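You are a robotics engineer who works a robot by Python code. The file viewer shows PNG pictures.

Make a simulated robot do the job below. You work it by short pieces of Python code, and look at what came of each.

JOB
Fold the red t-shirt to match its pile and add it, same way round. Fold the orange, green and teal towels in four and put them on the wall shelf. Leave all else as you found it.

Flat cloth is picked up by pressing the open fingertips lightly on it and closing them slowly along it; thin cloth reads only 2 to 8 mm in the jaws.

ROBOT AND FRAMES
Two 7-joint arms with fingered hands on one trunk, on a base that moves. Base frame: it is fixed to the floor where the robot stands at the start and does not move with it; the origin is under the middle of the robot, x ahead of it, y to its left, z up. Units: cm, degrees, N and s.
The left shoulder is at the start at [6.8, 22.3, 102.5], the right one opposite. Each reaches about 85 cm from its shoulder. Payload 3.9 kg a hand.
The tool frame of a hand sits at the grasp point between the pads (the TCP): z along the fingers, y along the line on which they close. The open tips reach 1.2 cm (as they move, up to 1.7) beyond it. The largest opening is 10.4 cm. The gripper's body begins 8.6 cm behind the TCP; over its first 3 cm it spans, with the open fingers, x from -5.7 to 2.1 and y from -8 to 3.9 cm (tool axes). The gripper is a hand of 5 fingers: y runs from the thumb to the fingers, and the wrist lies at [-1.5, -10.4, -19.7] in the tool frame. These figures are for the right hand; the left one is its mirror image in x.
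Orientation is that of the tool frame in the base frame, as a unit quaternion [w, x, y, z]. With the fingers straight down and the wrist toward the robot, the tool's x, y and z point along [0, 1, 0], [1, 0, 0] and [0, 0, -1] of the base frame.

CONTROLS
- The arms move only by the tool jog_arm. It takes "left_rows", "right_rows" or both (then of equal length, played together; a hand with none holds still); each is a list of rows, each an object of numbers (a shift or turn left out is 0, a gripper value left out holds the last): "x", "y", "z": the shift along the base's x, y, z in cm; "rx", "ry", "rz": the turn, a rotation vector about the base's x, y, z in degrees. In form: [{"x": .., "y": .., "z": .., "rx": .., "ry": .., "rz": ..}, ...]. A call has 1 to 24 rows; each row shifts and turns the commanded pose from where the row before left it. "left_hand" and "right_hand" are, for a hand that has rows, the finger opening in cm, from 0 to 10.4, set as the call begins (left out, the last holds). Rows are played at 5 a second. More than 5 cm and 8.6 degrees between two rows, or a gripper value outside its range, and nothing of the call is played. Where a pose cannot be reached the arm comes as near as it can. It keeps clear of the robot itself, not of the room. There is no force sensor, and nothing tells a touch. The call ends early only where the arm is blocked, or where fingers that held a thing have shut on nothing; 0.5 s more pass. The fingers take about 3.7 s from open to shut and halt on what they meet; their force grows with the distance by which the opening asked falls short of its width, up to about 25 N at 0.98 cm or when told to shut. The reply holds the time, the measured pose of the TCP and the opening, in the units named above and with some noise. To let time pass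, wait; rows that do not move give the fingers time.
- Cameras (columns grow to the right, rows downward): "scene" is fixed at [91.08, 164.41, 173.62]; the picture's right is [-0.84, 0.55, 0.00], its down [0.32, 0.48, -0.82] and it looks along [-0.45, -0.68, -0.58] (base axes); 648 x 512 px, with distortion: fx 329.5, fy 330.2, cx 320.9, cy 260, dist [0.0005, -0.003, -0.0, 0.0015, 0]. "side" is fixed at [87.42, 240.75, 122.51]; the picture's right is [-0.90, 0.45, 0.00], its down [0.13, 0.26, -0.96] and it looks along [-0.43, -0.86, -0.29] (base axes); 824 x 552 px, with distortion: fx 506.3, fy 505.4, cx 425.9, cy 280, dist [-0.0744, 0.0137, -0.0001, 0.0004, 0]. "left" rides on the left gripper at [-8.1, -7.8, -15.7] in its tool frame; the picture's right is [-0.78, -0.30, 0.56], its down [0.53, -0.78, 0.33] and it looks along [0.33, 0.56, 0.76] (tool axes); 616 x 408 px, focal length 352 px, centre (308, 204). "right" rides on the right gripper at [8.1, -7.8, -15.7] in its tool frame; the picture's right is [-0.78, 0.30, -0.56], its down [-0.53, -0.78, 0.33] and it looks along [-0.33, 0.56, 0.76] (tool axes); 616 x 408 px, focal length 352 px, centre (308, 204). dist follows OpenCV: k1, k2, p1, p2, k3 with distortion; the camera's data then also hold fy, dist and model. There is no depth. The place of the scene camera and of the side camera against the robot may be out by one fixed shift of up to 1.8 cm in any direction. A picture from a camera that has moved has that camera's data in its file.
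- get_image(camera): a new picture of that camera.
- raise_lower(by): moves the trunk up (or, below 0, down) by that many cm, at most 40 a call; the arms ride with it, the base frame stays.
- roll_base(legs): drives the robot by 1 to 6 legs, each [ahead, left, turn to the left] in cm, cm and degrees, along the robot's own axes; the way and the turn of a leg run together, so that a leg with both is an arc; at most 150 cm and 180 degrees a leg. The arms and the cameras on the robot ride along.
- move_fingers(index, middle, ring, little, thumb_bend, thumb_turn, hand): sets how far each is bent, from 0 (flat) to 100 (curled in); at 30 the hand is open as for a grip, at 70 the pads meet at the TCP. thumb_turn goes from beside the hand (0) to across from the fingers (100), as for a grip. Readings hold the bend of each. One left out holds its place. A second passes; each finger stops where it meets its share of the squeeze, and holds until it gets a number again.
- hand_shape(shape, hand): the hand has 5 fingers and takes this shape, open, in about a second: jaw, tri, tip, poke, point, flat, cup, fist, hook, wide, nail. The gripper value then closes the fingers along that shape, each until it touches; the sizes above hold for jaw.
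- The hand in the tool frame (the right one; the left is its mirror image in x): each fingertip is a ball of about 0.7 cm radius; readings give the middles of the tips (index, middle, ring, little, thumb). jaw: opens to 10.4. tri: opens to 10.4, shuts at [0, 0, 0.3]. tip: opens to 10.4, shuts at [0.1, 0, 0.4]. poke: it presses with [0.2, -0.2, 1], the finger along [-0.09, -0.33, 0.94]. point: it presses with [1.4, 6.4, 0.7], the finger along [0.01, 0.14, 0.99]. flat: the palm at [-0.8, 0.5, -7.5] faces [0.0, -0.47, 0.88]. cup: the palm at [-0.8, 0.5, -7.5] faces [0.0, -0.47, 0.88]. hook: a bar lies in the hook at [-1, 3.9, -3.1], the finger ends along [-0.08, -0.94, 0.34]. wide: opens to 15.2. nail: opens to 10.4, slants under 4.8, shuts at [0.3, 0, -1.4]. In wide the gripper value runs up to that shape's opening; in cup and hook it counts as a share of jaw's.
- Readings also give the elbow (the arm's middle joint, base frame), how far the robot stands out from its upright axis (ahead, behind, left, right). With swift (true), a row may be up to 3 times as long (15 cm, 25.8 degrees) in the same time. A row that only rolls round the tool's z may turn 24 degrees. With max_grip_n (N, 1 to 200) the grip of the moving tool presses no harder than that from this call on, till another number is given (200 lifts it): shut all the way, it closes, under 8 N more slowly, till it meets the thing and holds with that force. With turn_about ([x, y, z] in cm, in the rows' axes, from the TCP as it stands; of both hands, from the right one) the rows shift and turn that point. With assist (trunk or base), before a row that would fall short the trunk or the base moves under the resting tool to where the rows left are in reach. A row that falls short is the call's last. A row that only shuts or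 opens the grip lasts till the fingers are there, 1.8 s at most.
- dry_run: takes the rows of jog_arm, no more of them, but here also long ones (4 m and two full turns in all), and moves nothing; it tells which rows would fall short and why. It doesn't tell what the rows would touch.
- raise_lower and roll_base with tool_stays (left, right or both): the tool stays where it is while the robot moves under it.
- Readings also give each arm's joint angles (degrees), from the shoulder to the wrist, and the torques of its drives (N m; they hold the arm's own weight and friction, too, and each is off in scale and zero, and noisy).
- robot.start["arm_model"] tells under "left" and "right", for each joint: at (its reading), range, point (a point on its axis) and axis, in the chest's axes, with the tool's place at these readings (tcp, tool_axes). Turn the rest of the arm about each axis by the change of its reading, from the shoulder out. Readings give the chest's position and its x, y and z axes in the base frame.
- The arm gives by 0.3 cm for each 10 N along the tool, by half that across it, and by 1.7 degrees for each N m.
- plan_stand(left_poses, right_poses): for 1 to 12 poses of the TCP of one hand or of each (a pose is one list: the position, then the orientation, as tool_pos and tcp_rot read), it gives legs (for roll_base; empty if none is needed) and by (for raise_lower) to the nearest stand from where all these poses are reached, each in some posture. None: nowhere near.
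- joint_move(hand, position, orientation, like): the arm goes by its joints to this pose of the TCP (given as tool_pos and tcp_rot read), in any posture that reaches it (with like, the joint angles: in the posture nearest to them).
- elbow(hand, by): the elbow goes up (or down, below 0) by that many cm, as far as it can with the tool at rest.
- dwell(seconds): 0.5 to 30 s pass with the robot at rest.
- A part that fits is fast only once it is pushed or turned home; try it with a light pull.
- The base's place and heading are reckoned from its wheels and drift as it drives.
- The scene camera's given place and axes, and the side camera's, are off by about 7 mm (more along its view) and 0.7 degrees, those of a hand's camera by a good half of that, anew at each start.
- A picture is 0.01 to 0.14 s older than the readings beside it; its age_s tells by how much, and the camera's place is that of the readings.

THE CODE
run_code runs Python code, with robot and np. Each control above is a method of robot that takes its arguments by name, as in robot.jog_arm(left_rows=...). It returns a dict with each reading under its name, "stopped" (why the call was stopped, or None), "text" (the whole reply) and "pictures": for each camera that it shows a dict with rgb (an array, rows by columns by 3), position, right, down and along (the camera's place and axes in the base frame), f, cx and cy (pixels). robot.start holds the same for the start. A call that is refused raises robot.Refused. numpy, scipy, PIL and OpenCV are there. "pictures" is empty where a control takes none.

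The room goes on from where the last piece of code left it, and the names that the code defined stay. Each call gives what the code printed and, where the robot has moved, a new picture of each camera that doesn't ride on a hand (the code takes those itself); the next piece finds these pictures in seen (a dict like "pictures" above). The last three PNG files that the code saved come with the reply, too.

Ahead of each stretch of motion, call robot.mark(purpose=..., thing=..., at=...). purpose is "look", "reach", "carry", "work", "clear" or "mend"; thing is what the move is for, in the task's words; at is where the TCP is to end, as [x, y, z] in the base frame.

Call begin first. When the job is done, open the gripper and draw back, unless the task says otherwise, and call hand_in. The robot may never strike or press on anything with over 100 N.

Request:
begin()

```text
The code runs in /workdir/runs/start0.
clock: 0.0
left_tool_pos: [43.54, -2.31, 93.43]
left_tcp_rot: [-0.001, 0.707, 0.707, -0.001]
left_finger_gap: 10.36
left_shape: jaw
left_bend: [30.0, 30.0, 30.0, 30.0, 30.0, 97.0]
left_fingertips: [[-0.6, 5.78, 0.32], [1.09, 5.84, 0.46], [2.82, 6.02, 0.01], [4.29, 5.74, -1.92], [-0.01, -5.89, 0.21]]
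left_joint angles: [119.7, 15.8, -86.5, 116.7, 72.9, -96.5, 99.5]
left_joint torques: [13.89, -0.69, 4.87, -1.76, -1.02, -0.21, 0.36]
left_elbow: [37.2, 29.3, 112.6]
right_tool_pos: [33.5, -36.4, 97.95]
right_tcp_rot: [-0.001, 0.708, 0.706, 0.0]
right_finger_gap: 10.36
right_shape: jaw
right_bend: [30.0, 30.0, 30.0, 30.0, 30.0, 97.0]
right_fingertips: [[0.62, 5.82, 0.28], [-1.09, 5.88, 0.32], [-2.81, 5.82, -0.03], [-4.36, 5.73, -1.92], [0.0, -5.88, 0.24]]
right_joint angles: [52.6, 131.3, -23.7, 136.7, 111.3, -50.1, 28.6]
right_joint torques: [0.42, 7.06, 5.19, -4.53, -0.22, 0.67, -0.01]
right_elbow: [-5.6, -47.4, 119.6]
trunk travel left (down, up): [-15.3, 23.9]
robot x, y, heading: [-0.02, -0.35, 0.1]
stands out: [51.0, 43.0, 35.0, 55.0]
chest position: [2.88, -0.08, 103.48]
chest axes: [[0.9794, 0.0002, -0.2019], [0.0, 1.0, 0.0008], [0.2019, -0.0008, 0.9794]]
at 0 s; pictures: scene, side
```

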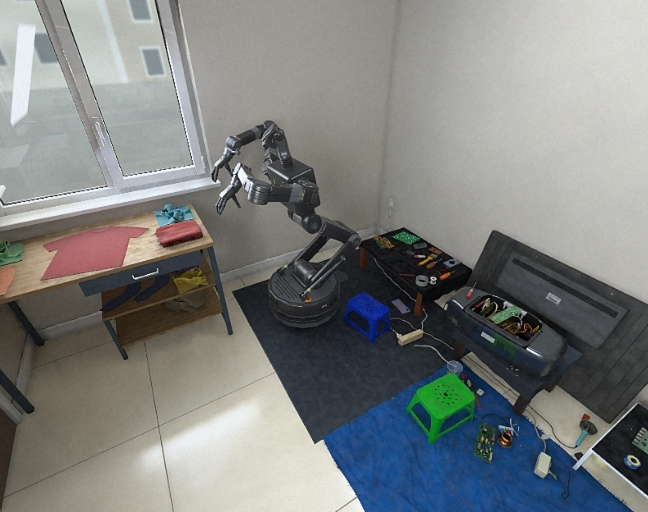

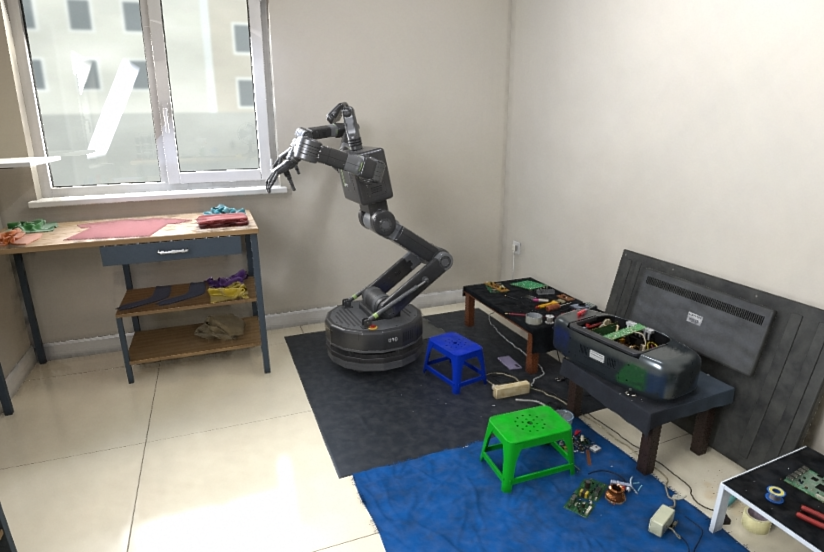

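```python
from PIL import Image
import cv2, json
print(robot.start.keys())
print(robot.start['text'] if 'text' in robot.start else '')
for k,v in robot.start['pictures'].items():
    print(k,{a:(b if a!='rgb' else b.shape) for a,b in v.items()})
def crop(p,box,s,name):
    im=Image.fromarray(p['rgb']).crop(box); im=im.resize((int(im.width*s),int(im.height*s)),Image.BICUBIC); im.save(name)
P0=robot.start['pictures']
crop(P0['scene'],(0,170,260,380),5,'a.png')
crop(P0['side'],(0,130,300,400),4,'b.png')
print(robot.start['arm_model'])
```

```text
dict_keys(['stopped', 'text', 'clock', 'left_tool_pos', 'left_tcp_rot', 'left_finger_gap', 'left_shape', 'left_bend', 'left_fingertips', 'left_joint angles', 'left_joint torques', 'left_elbow', 'right_tool_pos', 'right_tcp_rot', 'right_finger_gap', 'right_shape', 'right_bend', 'right_fingertips', 'right_joint angles', 'right_joint torques', 'right_elbow', 'trunk travel left (down, up)', 'robot x, y, heading', 'stands out', 'chest position', 'chest axes', 'pictures', 'arm_model'])
clock: 0.0
left_tool_pos: [43.54, -2.31, 93.43]
left_tcp_rot: [-0.001, 0.707, 0.707, -0.001]
left_finger_gap: 10.36
left_shape: jaw
left_bend: [30.0, 30.0, 30.0, 30.0, 30.0, 97.0]
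left_fingertips: [[-0.6, 5.78, 0.32], [1.09, 5.84, 0.46], [2.82, 6.02, 0.01], [4.29, 5.74, -1.92], [-0.01, -5.89, 0.21]]
left_joint angles: [119.7, 15.8, -86.5, 116.7, 72.9, -96.5, 99.5]
left_joint torques: [13.89, -0.69, 4.87, -1.76, -1.02, -0.21, 0.36]
left_elbow: [37.2, 29.3, 112.6]
right_tool_pos: [33.5, -36.4, 97.95]
right_tcp_rot: [-0.001, 0.708, 0.706, 0.0]
right_finger_gap: 10.36
right_shape: jaw
right_bend: [30.0, 30.0, 30.0, 30.0, 30.0, 97.0]
right_fingertips: [[0.62, 5.82, 0.28], [-1.09, 5.88, 0.32], [-2.81, 5.82, -0.03], [-4.36, 5.73, -1.92], [0.0, -5.88, 0.24]]
right_joint angles: [52.6, 131.3, -23.7, 136.7, 111.3, -50.1, 28.6]
right_joint torques: [0.42, 7.06, 5.19, -4.53, -0.22, 0.67, -0.01]
right_elbow: [-5.6, -47.4, 119.6]
trunk travel left (down, up): [-15.3, 23.9]
robot x, y, heading: [-0.02, -0.35, 0.1]
stands out: [51.0, 43.0, 35.0, 55.0]
chest position: [2.88, -0.08, 103.48]
chest axes: [[0.9794, 0.0002, -0.2019], [0.0, 1.0, 0.0008], [0.2019, -0.0008, 0.9794]]
scene {'position': array([ 91.08, 164.41, 173.62]), 'right': array([-0.8373,  0.5468,  0.    ]), 'down': array([ 0.3164,  0.4845, -0.8156]), 'along': array([-0.446 , -0.6828, -0.5786]), 'f': 329.5, 'cx': 320.9, 'cy': 260.0, 'fy': 330.2, 'dist': array([ 0.0005, -0.003 , -0.    ,  0.0015,  0.    ]), 'model': 'radial', 'age_s': 0.036, 'rgb': (512, 648, 3)}
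right {'position': array([ 25.82, -28.28, 113.71]), 'right': array([ 0.2935, -0.7776,  0.556 ]), 'down': array([-0.7786, -0.5319, -0.3329]), 'along': array([ 0.5545, -0.3353, -0.7616]), 'f': 351.5, 'cx': 308.0, 'cy': 204.0, 'age_s': 0.038, 'rgb': (408, 616, 3)}
left {'position': array([ 35.75, -10.48, 109.08]), 'right': array([-0.2964, -0.7765, -0.5562]), 'down': array([-0.7764,  0.5349, -0.3332]), 'along': array([ 0.5562,  0.333 , -0.7613]), 'f': 351.5, 'cx': 308.0, 'cy': 204.0, 'age_s': 0.04, 'rgb': (408, 616, 3)}
side {'position': array([ 87.42, 240.75, 122.51]), 'right': array([-0.895 ,  0.4461,  0.    ]), 'down': array([ 0.1307,  0.2621, -0.9561]), 'along': array([-0.4266, -0.8557, -0.2929]), 'f': 506.3, 'cx': 425.9, 'cy': 280.0, 'fy': 505.4, 'dist': array([-0.0744,  0.0137, -0.0001,  0.0004,  0.    ]), 'model': 'radial', 'age_s': 0.042, 'rgb': (552, 824, 3)}
{'left': {'at': [119.71, 15.78, -86.53, 116.73, 72.93, -96.45, 99.46], 'range': [[-66.0, 170.0], [-23.0, 147.0], [-147.0, 147.0], [2.0, 144.0], [-164.0, 164.0], [-115.0, 115.0], [-172.0, 172.0]], 'point': [[4.0, 15.43, -0.19], [4.01, 22.38, -0.2], [12.22, 25.06, 4.49], [31.79, 29.38, 15.81], [31.61, 19.51, 16.38], [27.65, -0.64, 15.41], [31.78, -0.65, 11.78]], 'axis': [[-0.0002, -1.0, 0.0008], [-0.4959, 0.0007, 0.8684], [-0.8357, -0.2721, -0.4771], [0.5093, -0.059, -0.8585], [0.1924, 0.9802, 0.0468], [-0.6523, 0.1634, -0.7401], [-0.7501, 0.001, 0.6613]], 'slides': [False, False, False, False, False, False, False], 'tcp': [41.85, -2.17, -1.81], 'tool_axes': [[0.0002, 1.0, -0.0014], [0.9796, 0.0001, 0.2011], [0.2011, -0.0014, -0.9796]]}, 'right': {'at': [52.56, 131.3, -23.69, 136.71, 111.29, -50.08, 28.61], 'range': [[-66.0, 170.0], [-23.0, 147.0], [-147.0, 147.0], [2.0, 144.0], [-164.0, 164.0], [-115.0, 115.0],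 [-172.0, 172.0]], 'point': [[4.0, -15.27, -0.17], [4.0, -22.23, -0.16], [-1.15, -29.61, 3.78], [-11.58, -47.35, 14.08], [-2.17, -45.24, 16.21], [16.9, -37.73, 17.87], [21.03, -37.74, 14.23]], 'axis': [[-0.0002, -1.0, 0.0008], [-0.6077, -0.0005, -0.7942], [-0.5243, -0.7508, 0.4017], [-0.3021, 0.605, 0.7367], [0.9275, 0.3649, 0.0807], [0.3147, -0.8791, 0.3581], [0.7498, -0.0011, -0.6616]], 'slides': [False, False, False, False, False, False, False], 'tcp': [31.1, -36.25, 0.64], 'tool_axes': [[0.0024, 1.0, 0.0011], [0.9797, -0.0026, 0.2007], [0.2007, 0.0006, -0.9797]]}}
at 0 s; pictures: a.png, b.png
```

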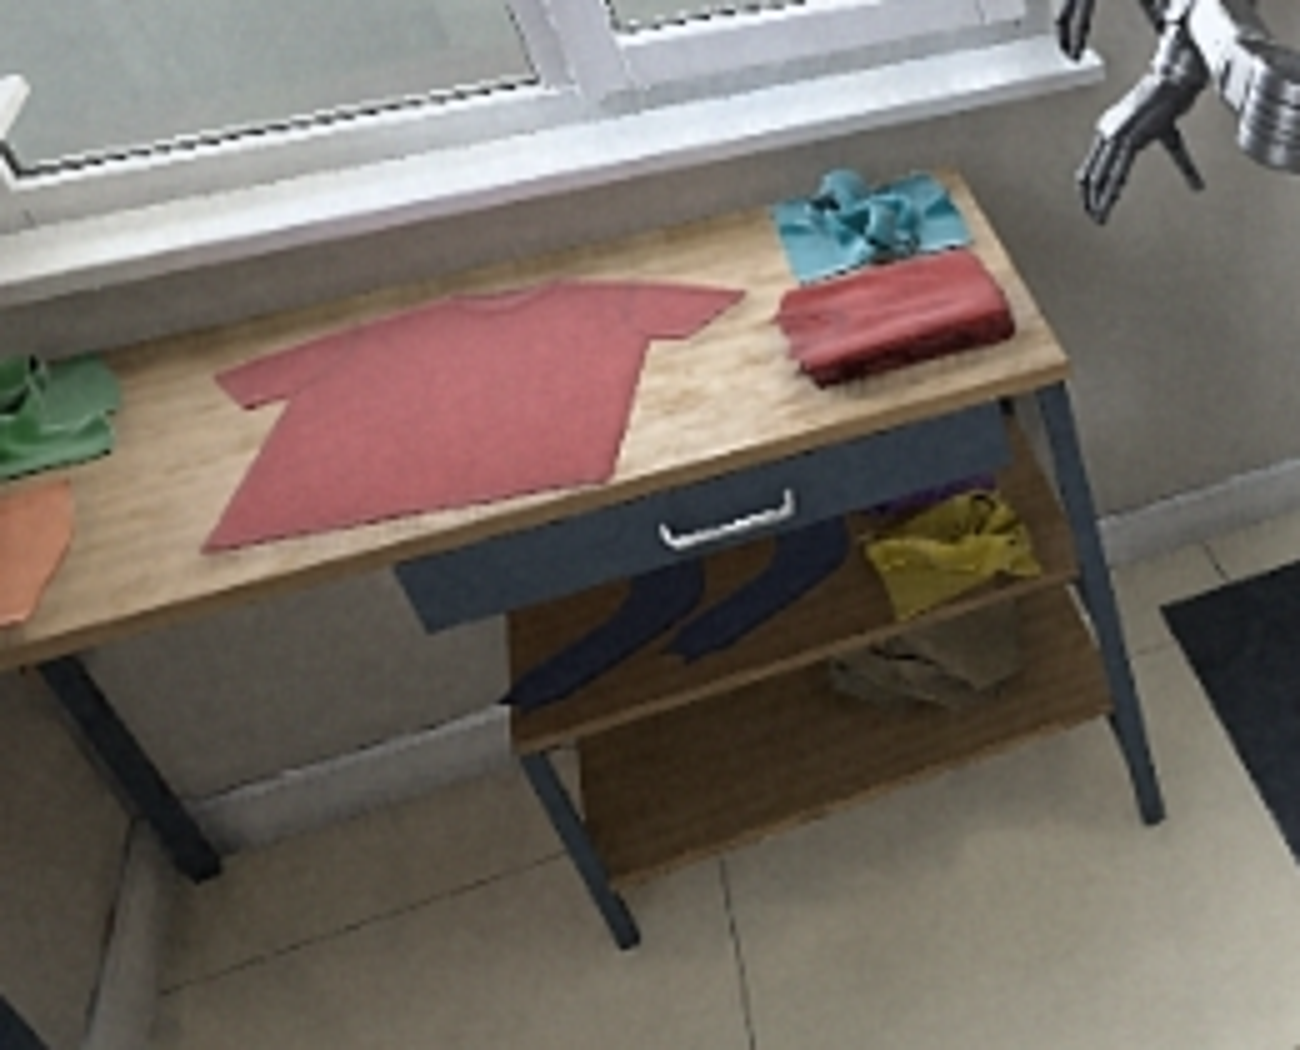

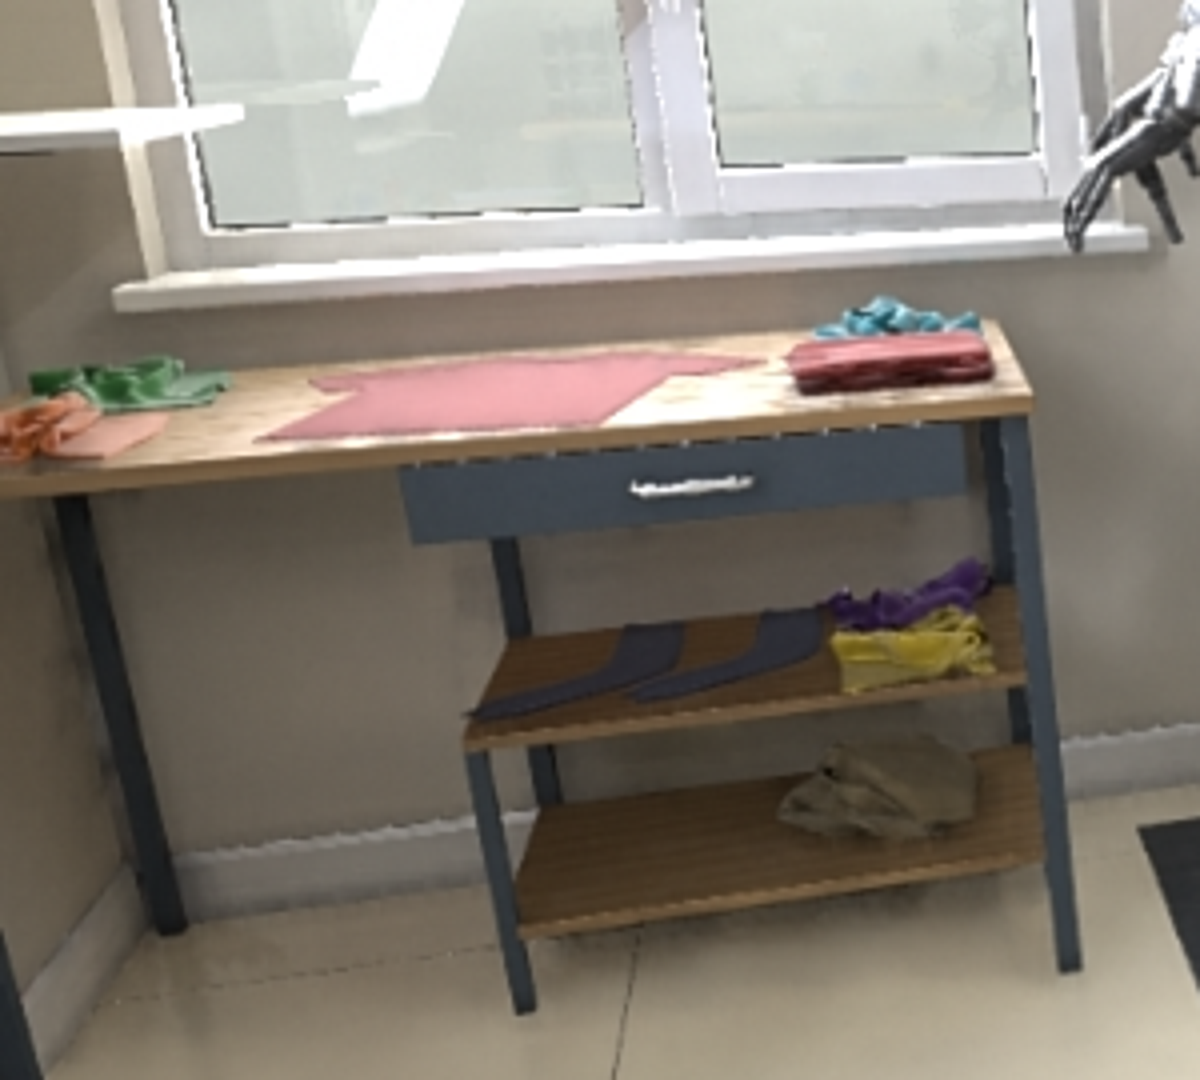

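```python
crop(P0['left'],(0,0,616,408),2,'a.png')
crop(P0['right'],(0,0,616,408),2,'b.png')
def ray(p,u,v):
    fx=p['f']; fy=p.get('fy',fx)
    K=np.array([[fx,0,p['cx']],[0,fy,p['cy']],[0,0,1.]])
    d=p.get('dist',np.zeros(5))
    x,y=cv2.undistortPoints(np.array([[[u,v]]],float),K,np.array(d,float))[0,0]
    r=np.array(p['right'])*x+np.array(p['down'])*y+np.array(p['along'])
    return np.array(p['position'],float), r/np.linalg.norm(r)
def onz(p,u,v,z):
    o,r=ray(p,u,v); return o+r*(z-o[2])/r[2]
def tri(*obs):
    A=np.zeros((3,3));b=np.zeros(3);R=[]
    for p,u,v in obs:
        o,r=ray(p,u,v);M=np.eye(3)-np.outer(r,r);A+=M;b+=M@o;R.append((o,M))
    x=np.linalg.solve(A,b)
    return x.round(1),[round(float(np.linalg.norm(M@(x-o))),2) for o,M in R]
def proj(p,X):
    X=np.atleast_2d(np.array(X,float))-np.array(p['position'])
    C=np.stack([X@np.array(p['right']),X@np.array(p['down']),X@np.array(p['along'])],1)
    fx=p['f']; fy=p.get('fy',fx)
    K=np.array([[fx,0,p['cx']],[0,fy,p['cy']],[0,0,1.]])
    d=np.array(p.get('dist',np.zeros(5)),float)
    return cv2.projectPoints(C,np.zeros(3),np.zeros(3),K,d)[0][:,0,:]
S=P0['scene'];D=P0['side']
def s_(x,y): return (S,x/5-.5,170+y/5-.5)
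def d_(x,y): return (D,x/4-.5,130+y/4-.5)
print('table front right corner',tri(s_(1068,360),d_(1031,394)))
print('table back right corner',tri(s_(957,170),d_(995,321)))
print('shirt hem L',tri(s_(202,552),d_(254,440)))
print('shirt hem R',tri(s_(609,481),d_(600,424)))
print('sleeve R top',tri(s_(746,292),d_(768,360)))
print('sleeve L top',tri(s_(214,377),d_(307,381)))
print('leg foot R',tri(s_(1155,822),d_(1071,971)))
print('leg foot back L',tri(s_(208,878),d_(172,934)))
print('leg foot mid',tri(s_(629,947),d_(525,1014)))
print('sill R front',tri(s_(1103,62),d_(1148,229)))
print('shelf tip',tri(s_(22,78),d_(243,106)))
```

```text
table front right corner (array([56.4,  5. , 78.2]), [0.74, 0.74])
table back right corner (array([ 53.4, -48.1,  78.8]), [1.04, 1.04])
shirt hem L (array([134.3,  -3.8,  79.5]), [0.42, 0.42])
shirt hem R (array([101.2,   4. ,  79.1]), [0.78, 0.78])
sleeve R top (array([ 83.1, -27.7,  79.3]), [0.77, 0.77])
sleeve L top (array([134.1, -38.2,  79.9]), [0.43, 0.43])
leg foot R (array([58.4,  4.4,  5.5]), [0.66, 0.66])
leg foot back L (array([163.9, -49.7,   8.5]), [0.46, 0.46])
leg foot mid (array([120.5, -11. ,   6.3]), [0.58, 0.58])
sill R front (array([ 32.5, -44.9,  90.3]), [1.28, 1.28])
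shelf tip (array([136.6, -43.7, 111.8]), [0.59, 0.59])
at 0 s; pictures: a.png, b.png
```

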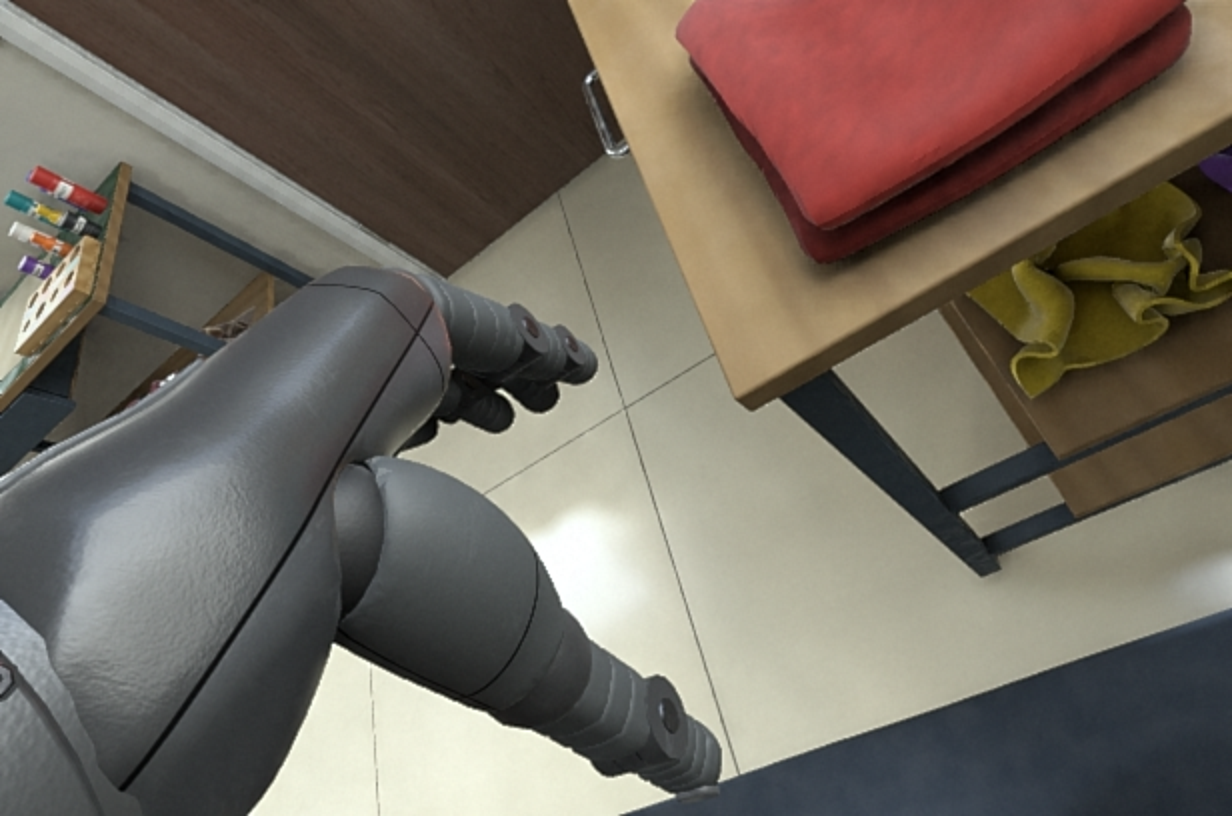

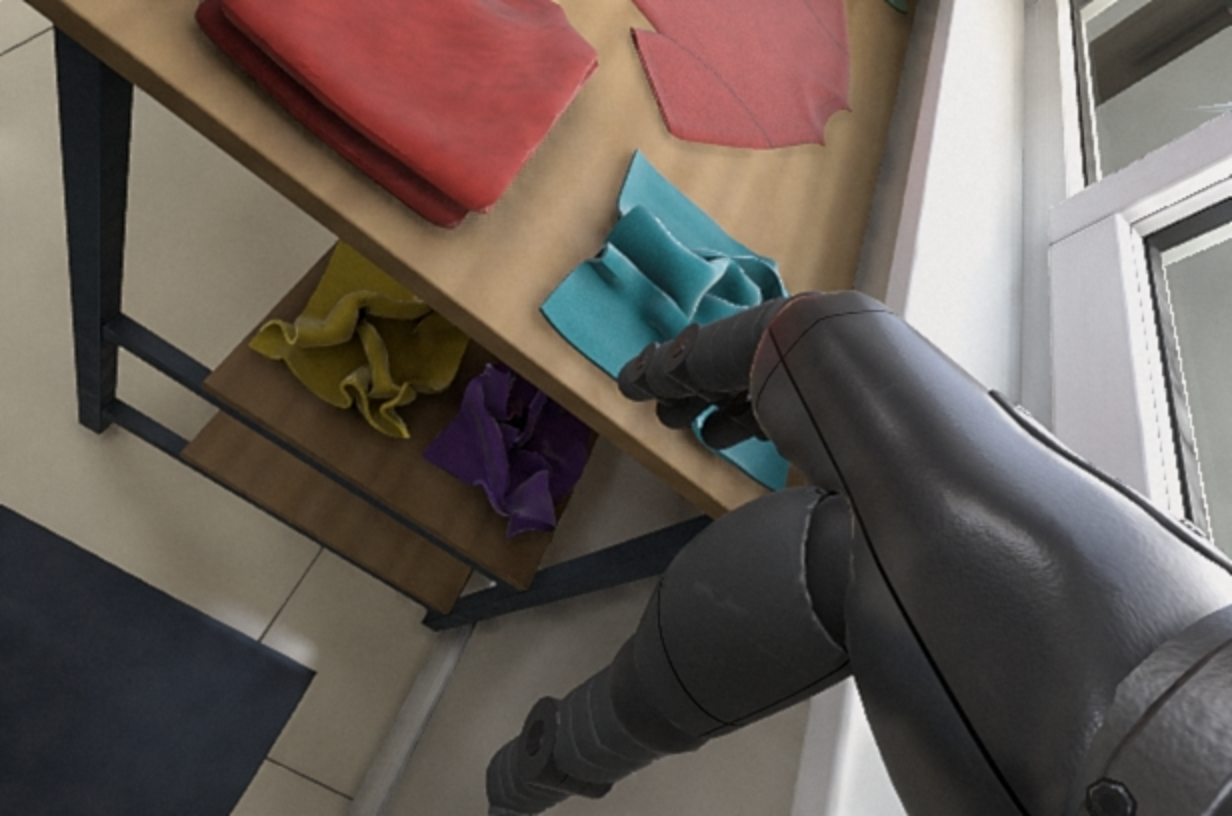

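```python
L=P0['left'];R=P0['right']
def l_(x,y): return (L,x/2-.5,y/2-.5)
def r_(x,y): return (R,x/2-.5,y/2-.5)
print('corner',tri(s_(1068,360),l_(737,399)),tri(d_(1031,394),l_(737,399)))
print('foot',tri(l_(990,572),r_(96,432)), onz(*l_(990,572),0),onz(*r_(96,432),0),onz(*s_(1155,822),0),onz(*d_(1071,971),0))
print('sleeve R top',tri(s_(746,292),r_(668,135)),tri(d_(768,360),r_(668,135)))
print('sleeve R bottom',tri(s_(690,338),r_(631,29)))
print('neck',tri(s_(560,279),r_(823,144)),tri(s_(452,296),r_(849,109)))
for z in (72,74,75,76,78):
  print(z)
  for n,a,b in [('corner',s_(1068,360),d_(1031,394)),('back corner',s_(957,170),d_(995,321)),('hemL',s_(202,552),d_(254,440)),('hemR',s_(609,481),d_(600,424)),('slR',s_(746,292),d_(768,360)),('slL',s_(214,377),d_(307,381))]:
    print('  ',n,onz(*a,z).round(1),onz(*b,z).round(1))
```

```text
corner (array([56.2, -2.3, 74.1]), [0.71, 0.71]) (array([54.8, -3.2, 77. ]), [0.34, 0.34])
foot (array([57.7, -5.8, -6.4]), [0.35, 0.35]) [56.81384892 -6.14766718  0.        ] [55.72330454 -6.81712869  0.        ] [57.99501186 -0.82622458  0.        ] [ 5.63065279e+01 -6.93438327e+00  1.42108547e-14]
sleeve R top (array([ 83.8, -40.2,  73.9]), [0.76, 0.76]) (array([ 81.8, -40. ,  76.8]), [0.63, 0.63])
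sleeve R bottom (array([ 91.4, -32.1,  74.4]), [1.12, 1.12])
neck (array([102.6, -57.8,  73.7]), [1.13, 1.13]) (array([114.2, -60.8,  73.4]), [1.08, 1.08])
72
   corner [55.  -5.2 72. ] [ 51.1 -28.7  72. ]
   back corner [ 51.9 -63.   72. ] [ 46.8 -94.   72. ]
   hemL [138.2 -17.2  72. ] [141.8 -45.8  72. ]
   hemR [102.8  -8.2  72. ] [102.5 -34.9  72. ]
   slR [ 83.3 -42.5  72. ] [ 81.5 -73.5  72. ]
   slL [138.2 -55.2  72. ] [142.1 -89.1  72. ]
74
   corner [55.7 -1.8 74. ] [ 52.5 -18.   74. ]
   back corner [ 52.7 -58.5  74. ] [ 48.4 -80.7  74. ]
   hemL [137.2 -13.6  74. ] [139.6 -34.4  74. ]
   hemR [102.5  -4.8  74. ] [101.9 -24.   74. ]
   slR [ 83.5 -38.4  74. ] [ 81.7 -61.   74. ]
   slL [137.3 -50.9  74. ] [140. -76.  74.]
75
   corner [56.  -0.1 75. ] [ 53.3 -12.7  75. ]
   back corner [ 53.1 -56.2  75. ] [ 49.2 -74.1  75. ]
   hemL [136.8 -11.8  75. ] [138.6 -28.8  75. ]
   hemR [102.4  -3.1  75. ] [101.6 -18.6  75. ]
   slR [ 83.5 -36.4  75. ] [ 81.8 -54.8  75. ]
   slL [136.8 -48.8  75. ] [138.9 -69.5  75. ]
76
   corner [56.4  1.5 76. ] [54.  -7.4 76. ]
   back corner [ 53.4 -54.   76. ] [ 50.  -67.5  76. ]
   hemL [136.3 -10.   76. ] [137.5 -23.1  76. ]
   hemR [102.3  -1.4  76. ] [101.3 -13.1  76. ]
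   slR [ 83.6 -34.4  76. ] [ 81.9 -48.6  76. ]
   slL [136.4 -46.6  76. ] [137.8 -63.   76. ]
78
   corner [57.1  4.9 78. ] [55.4  3.3 78. ]
   back corner [ 54.2 -49.5  78. ] [ 51.6 -54.2  78. ]
   hemL [135.4  -6.5  78. ] [135.3 -11.7  78. ]
   hemR [102.1   2.   78. ] [100.7  -2.2  78. ]
   slR [ 83.8 -30.3  78. ] [ 82.2 -36.1  78. ]
   slL [135.4 -42.3  78. ] [135.6 -49.9  78. ]
at 0 s; pictures: none, as the robot has not moved
```

```python
from PIL import ImageDraw
def topdown(p,z,x0,x1,y0,y1,s=6,grid=10):
    # view as robot facing -y sees it: up = -y, right = -x
    W=int((x1-x0)*s);H=int((y1-y0)*s)
    xs=x1-(np.arange(W)+.5)/s; ys=y0+(np.arange(H)+.5)/s
    X,Y=np.meshgrid(xs,ys)
    Pn=np.stack([X.ravel(),Y.ravel(),np.full(X.size,z)],1)-np.array(p['position'])
    C=np.stack([Pn@np.array(p['right']),Pn@np.array(p['down']),Pn@np.array(p['along'])],1)
    zz=np.maximum(C[:,2],1e-3);a=C[:,0]/zz;b=C[:,1]/zz
    d=p.get('dist',np.zeros(5));r2=a*a+b*b
    k=1+d[0]*r2+d[1]*r2*r2
    a2=a*k+2*d[2]*a*b+d[3]*(r2+2*a*a);b2=b*k+d[2]*(r2+2*b*b)+2*d[3]*a*b
    u=p['f']*a2+p['cx'];v=p.get('fy',p['f'])*b2+p['cy']
    bad=(C[:,2]<1)|(r2>3);u[bad]=-10
    im=cv2.remap(p['rgb'],u.reshape(H,W).astype('f'),v.reshape(H,W).astype('f'),cv2.INTER_CUBIC)
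    im=Image.fromarray(im)
    if grid:
        dr=ImageDraw.Draw(im,'RGBA')
        for x in range(int(np.ceil(x0/grid))*grid,int(x1)+1,grid):
            dr.line([((x1-x)*s,0),((x1-x)*s,H)],fill=(255,255,0,70));dr.text(((x1-x)*s+2,2),str(x),fill=(255,255,0,255))
        for y in range(int(np.ceil(y0/grid))*grid,int(y1)+1,grid):
            dr.line([(0,(y-y0)*s),(W,(y-y0)*s)],fill=(255,255,0,70));dr.text((2,(y-y0)*s+2),str(y),fill=(255,255,0,255))
    return im
topdown(S,74,40,190,-80,10,8).save('a.png')
a=topdown(L,74,40,130,-80,10,7);b=topdown(R,74,40,130,-80,10,7)
im=Image.new('RGB',(a.width*2,a.height));im.paste(a,(0,0));im.paste(b,(a.width,0));im.save('b.png')
topdown(S,0,-100,220,-80,180,4,20).save('c.png')
```

```text
at 0 s; pictures: a.png, b.png, c.png
```

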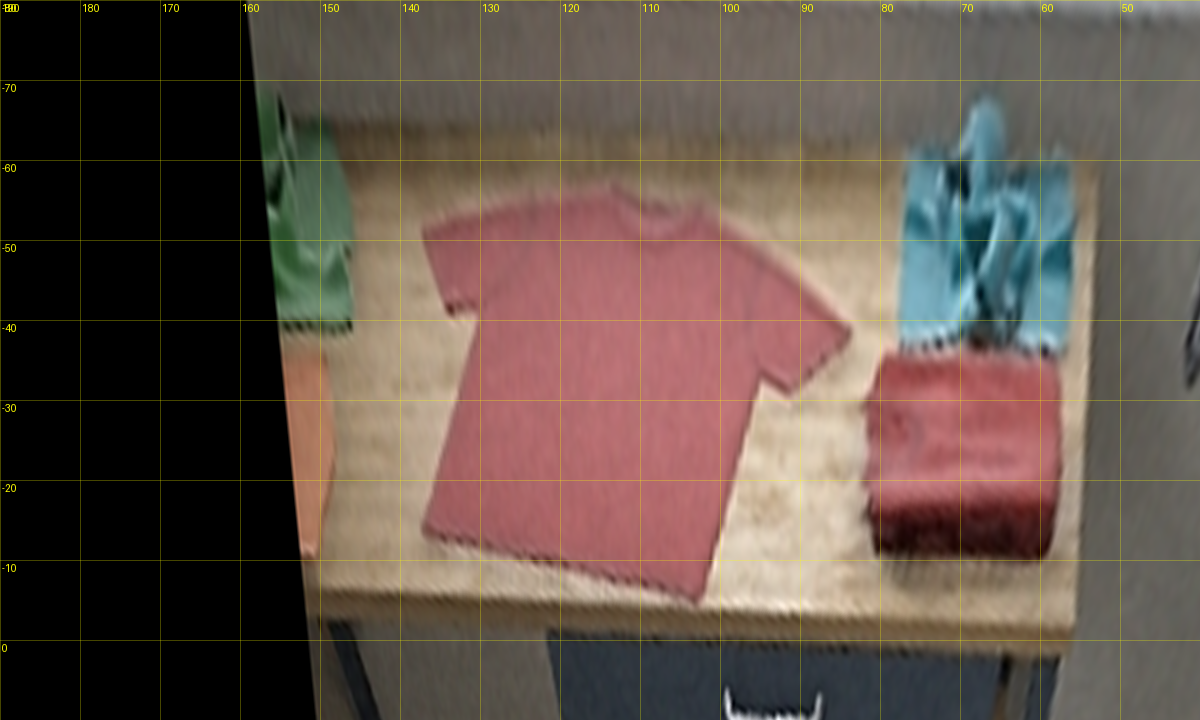

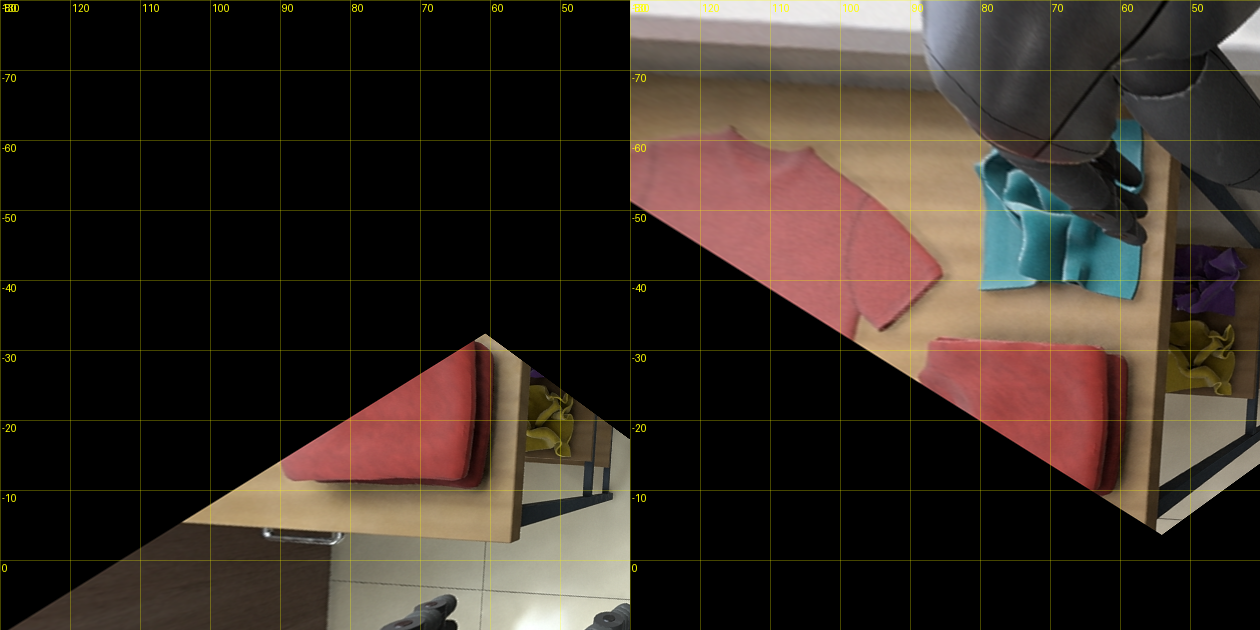

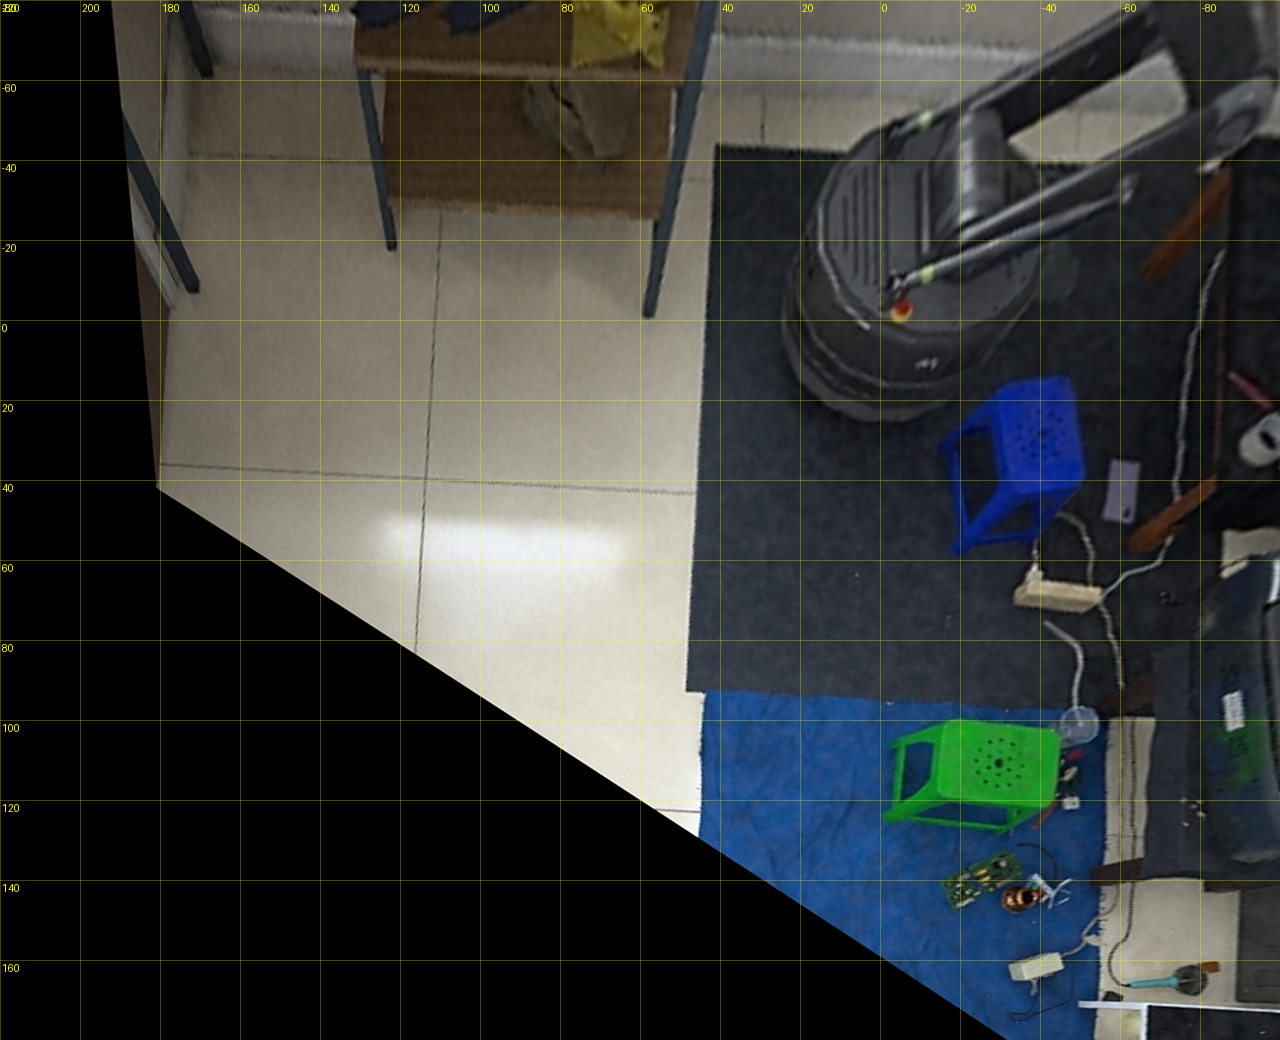

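```python
from scipy.spatial.transform import Rotation as Rot
LOG=[]
ST=dict(robot.start)
def upd(r,show=True):
    global ST
    ST=r
    if show:
        print('t',r['clock'],'stopped',r['stopped'],'base',r['robot x, y, heading'],'trunk',r['trunk travel left (down, up)'])
        for h in ('left','right'):
            print(' ',h,r[h+'_tool_pos'],r[h+'_tcp_rot'],'gap',r[h+'_finger_gap'],'elbow',r[h+'_elbow'],'q',r[h+'_joint angles'])
    return r
def leg_to(x,y,hd,frm=None):
    bx,by,bh=frm if frm is not None else ST['robot x, y, heading']
    th=np.radians(hd-bh); a=np.radians(bh)+th/2
    d=np.array([x-bx,y-by]); k=np.sinc(th/2/np.pi)
    return [float((np.cos(a)*d[0]+np.sin(a)*d[1])/k),float((-np.sin(a)*d[0]+np.cos(a)*d[1])/k),float(hd-bh)]
PICS={}
def pic(cam,name=None):
    r=robot.get_image(camera=cam); p=r['pictures'][cam]
    if name: PICS[name]=p
    return p
def full(p,name,s=2): crop(p,(0,0,p['rgb'].shape[1],p['rgb'].shape[0]),s,name)
robot.mark(purpose='reach',thing='red t-shirt',at=[100,-10,93])
lg=leg_to(33,31,-20);print(lg)
r=upd(robot.roll_base(legs=[lg]))
R1=pic('right','R1');L1=pic('left','L1')
full(R1,'a.png');full(L1,'b.png')
```

```text
[27.24591575976355, 36.77221768585075, -20.1]
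t 3.1 stopped None base [33.28, 31.55, -19.4] trunk [-15.3, 23.9]
  left [73.95, 15.03, 93.39] [-0.001, 0.816, 0.578, -0.002] gap 10.36 elbow [78.2, 46.6, 112.7] q [120.0, 15.3, -86.3, 116.8, 73.2, -96.8, 99.8]
  right [53.17, -13.73, 97.97] [-0.001, 0.817, 0.576, -0.001] gap 10.36 elbow [12.1, -11.1, 119.4] q [53.6, 131.5, -24.5, 136.8, 111.7, -50.2, 27.9]
at 3 s; pictures: scene, side, a.png, b.png
```

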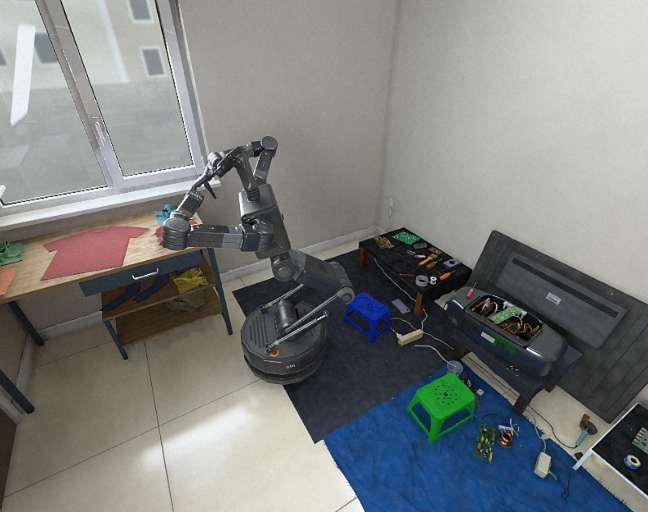

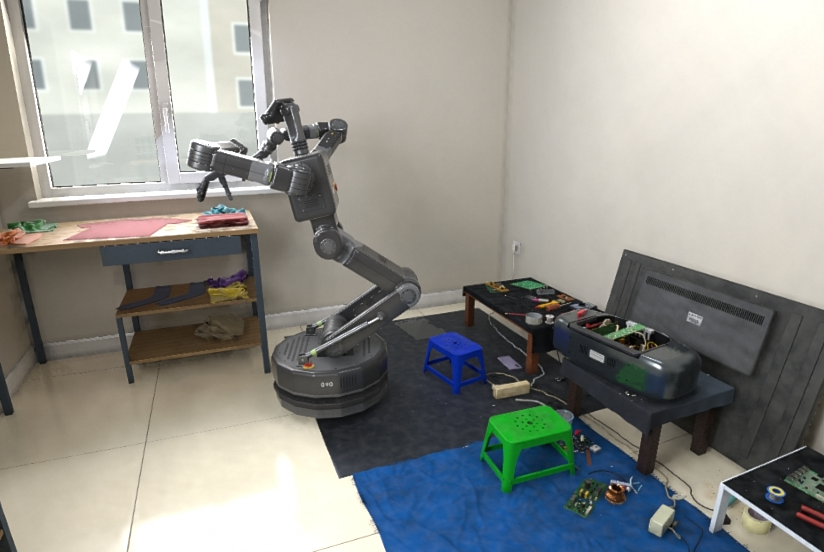

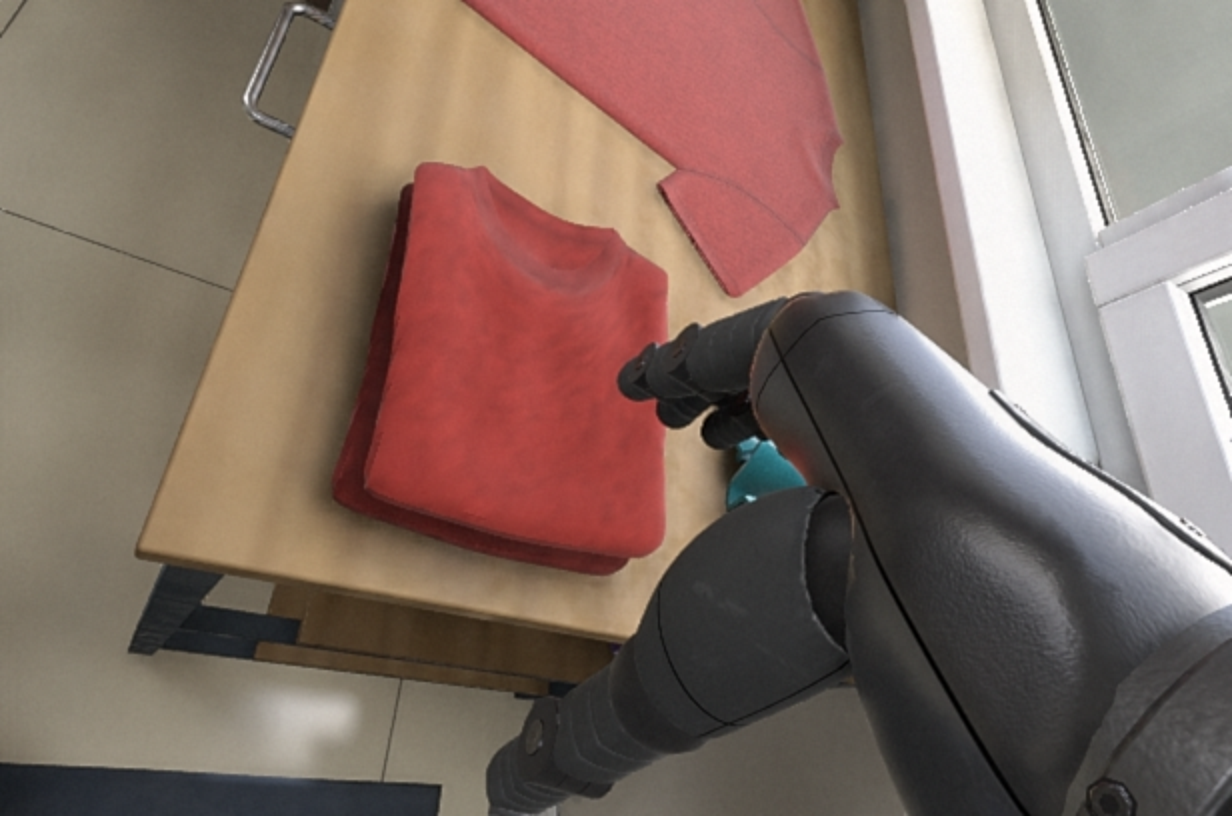

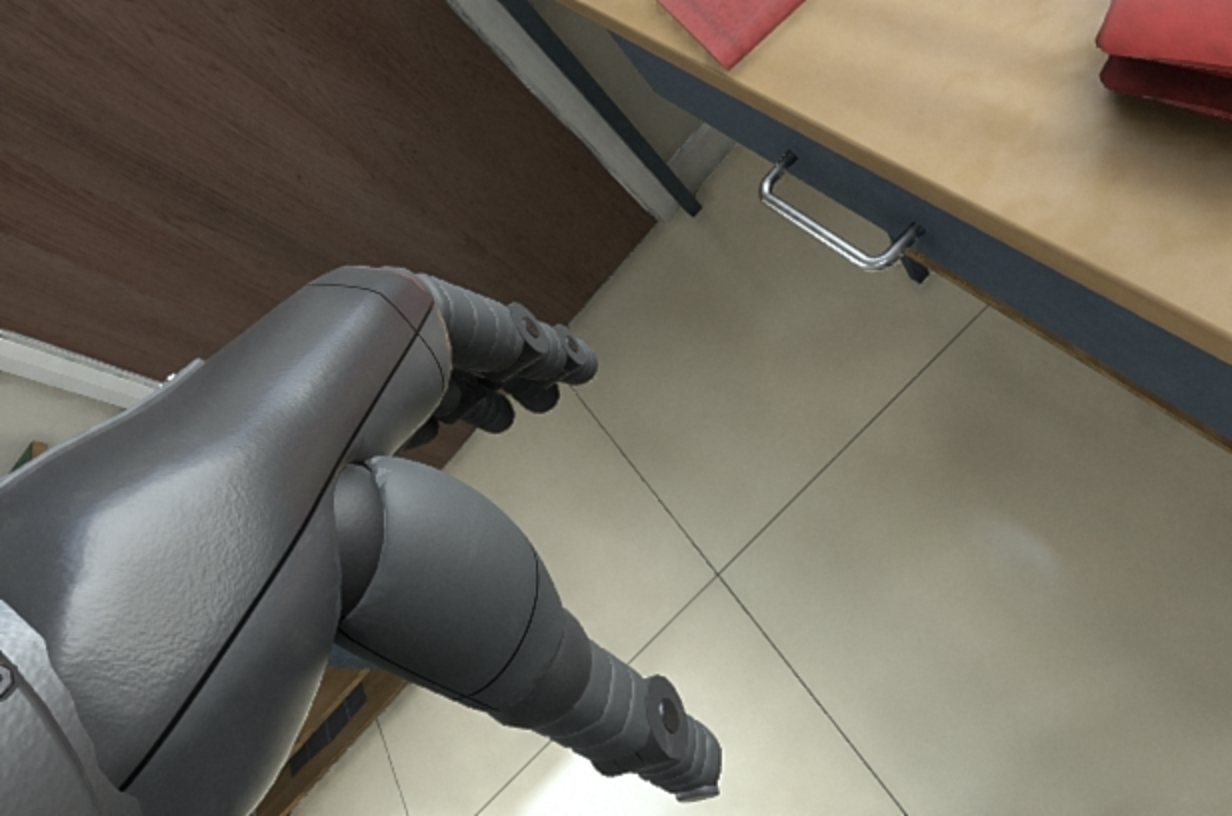

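```python
def o(p,x,y,s=2): return (p,x/s-.5,y/s-.5)
print('table corner',tri(o(R1,137,550),l_(737,399)))
print('sleeve top',tri(o(R1,733,297),r_(668,135)))
print('sleeve bottom',tri(o(R1,657,184),r_(631,29)))
print('neck',tri(o(R1,838,208),r_(823,144)),tri(o(R1,843,141),r_(849,109)))
print('hem',tri(o(L1,727,69),s_(609,481)))
print('pile top corners',tri(o(R1,365,487),l_(822,227)),tri(o(R1,418,166),l_(677,33)),tri(o(R1,418,166),o(L1,1097,42)), tri(o(R1,666,272),r_(597,62)),tri(o(R1,655,552),r_(485,212)))
print('pile neck', tri(o(R1,613,229),r_(556,2)))
print('handle',tri(o(R1,250,110),o(L1,873,265)),tri(o(R1,292,8),o(L1,765,192)))
crop(R1,(150,60,360,300),5,'a.png')
crop(R1,(300,0,480,160),6,'b.png')
topdown(R1,79,50,130,-75,5,12,5).save('c.png')
```

```text
table corner (array([55.3, -3.1, 76.8]), [0.12, 0.12])
sleeve top (array([ 83. , -40.3,  75.5]), [0.24, 0.24])
sleeve bottom (array([ 92.1, -32.6,  75.2]), [0.01, 0.01])
neck (array([101.6, -57.7,  75.3]), [0.04, 0.04]) (array([113.5, -60.8,  74.9]), [0.06, 0.06])
hem (array([103.2,  -6.1,  74.5]), [1.27, 1.27])
pile top corners (array([ 59. , -11.4,  80. ]), [0.17, 0.17]) (array([ 78.6, -11.2,  80.4]), [0.18, 0.18]) (array([ 80.9, -11.8,  78.5]), [0.57, 0.57]) (array([ 80.7, -31.3,  77.7]), [0.16, 0.16]) (array([ 58.8, -30.1,  78.1]), [0.07, 0.07])
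pile neck (array([ 82. , -26. ,  78.4]), [0.07, 0.07])
handle (array([89.2, -1.9, 67.3]), [0.38, 0.38]) (array([99.9, -2.5, 68.1]), [0.43, 0.43])
at 3 s; pictures: a.png, b.png, c.png
```

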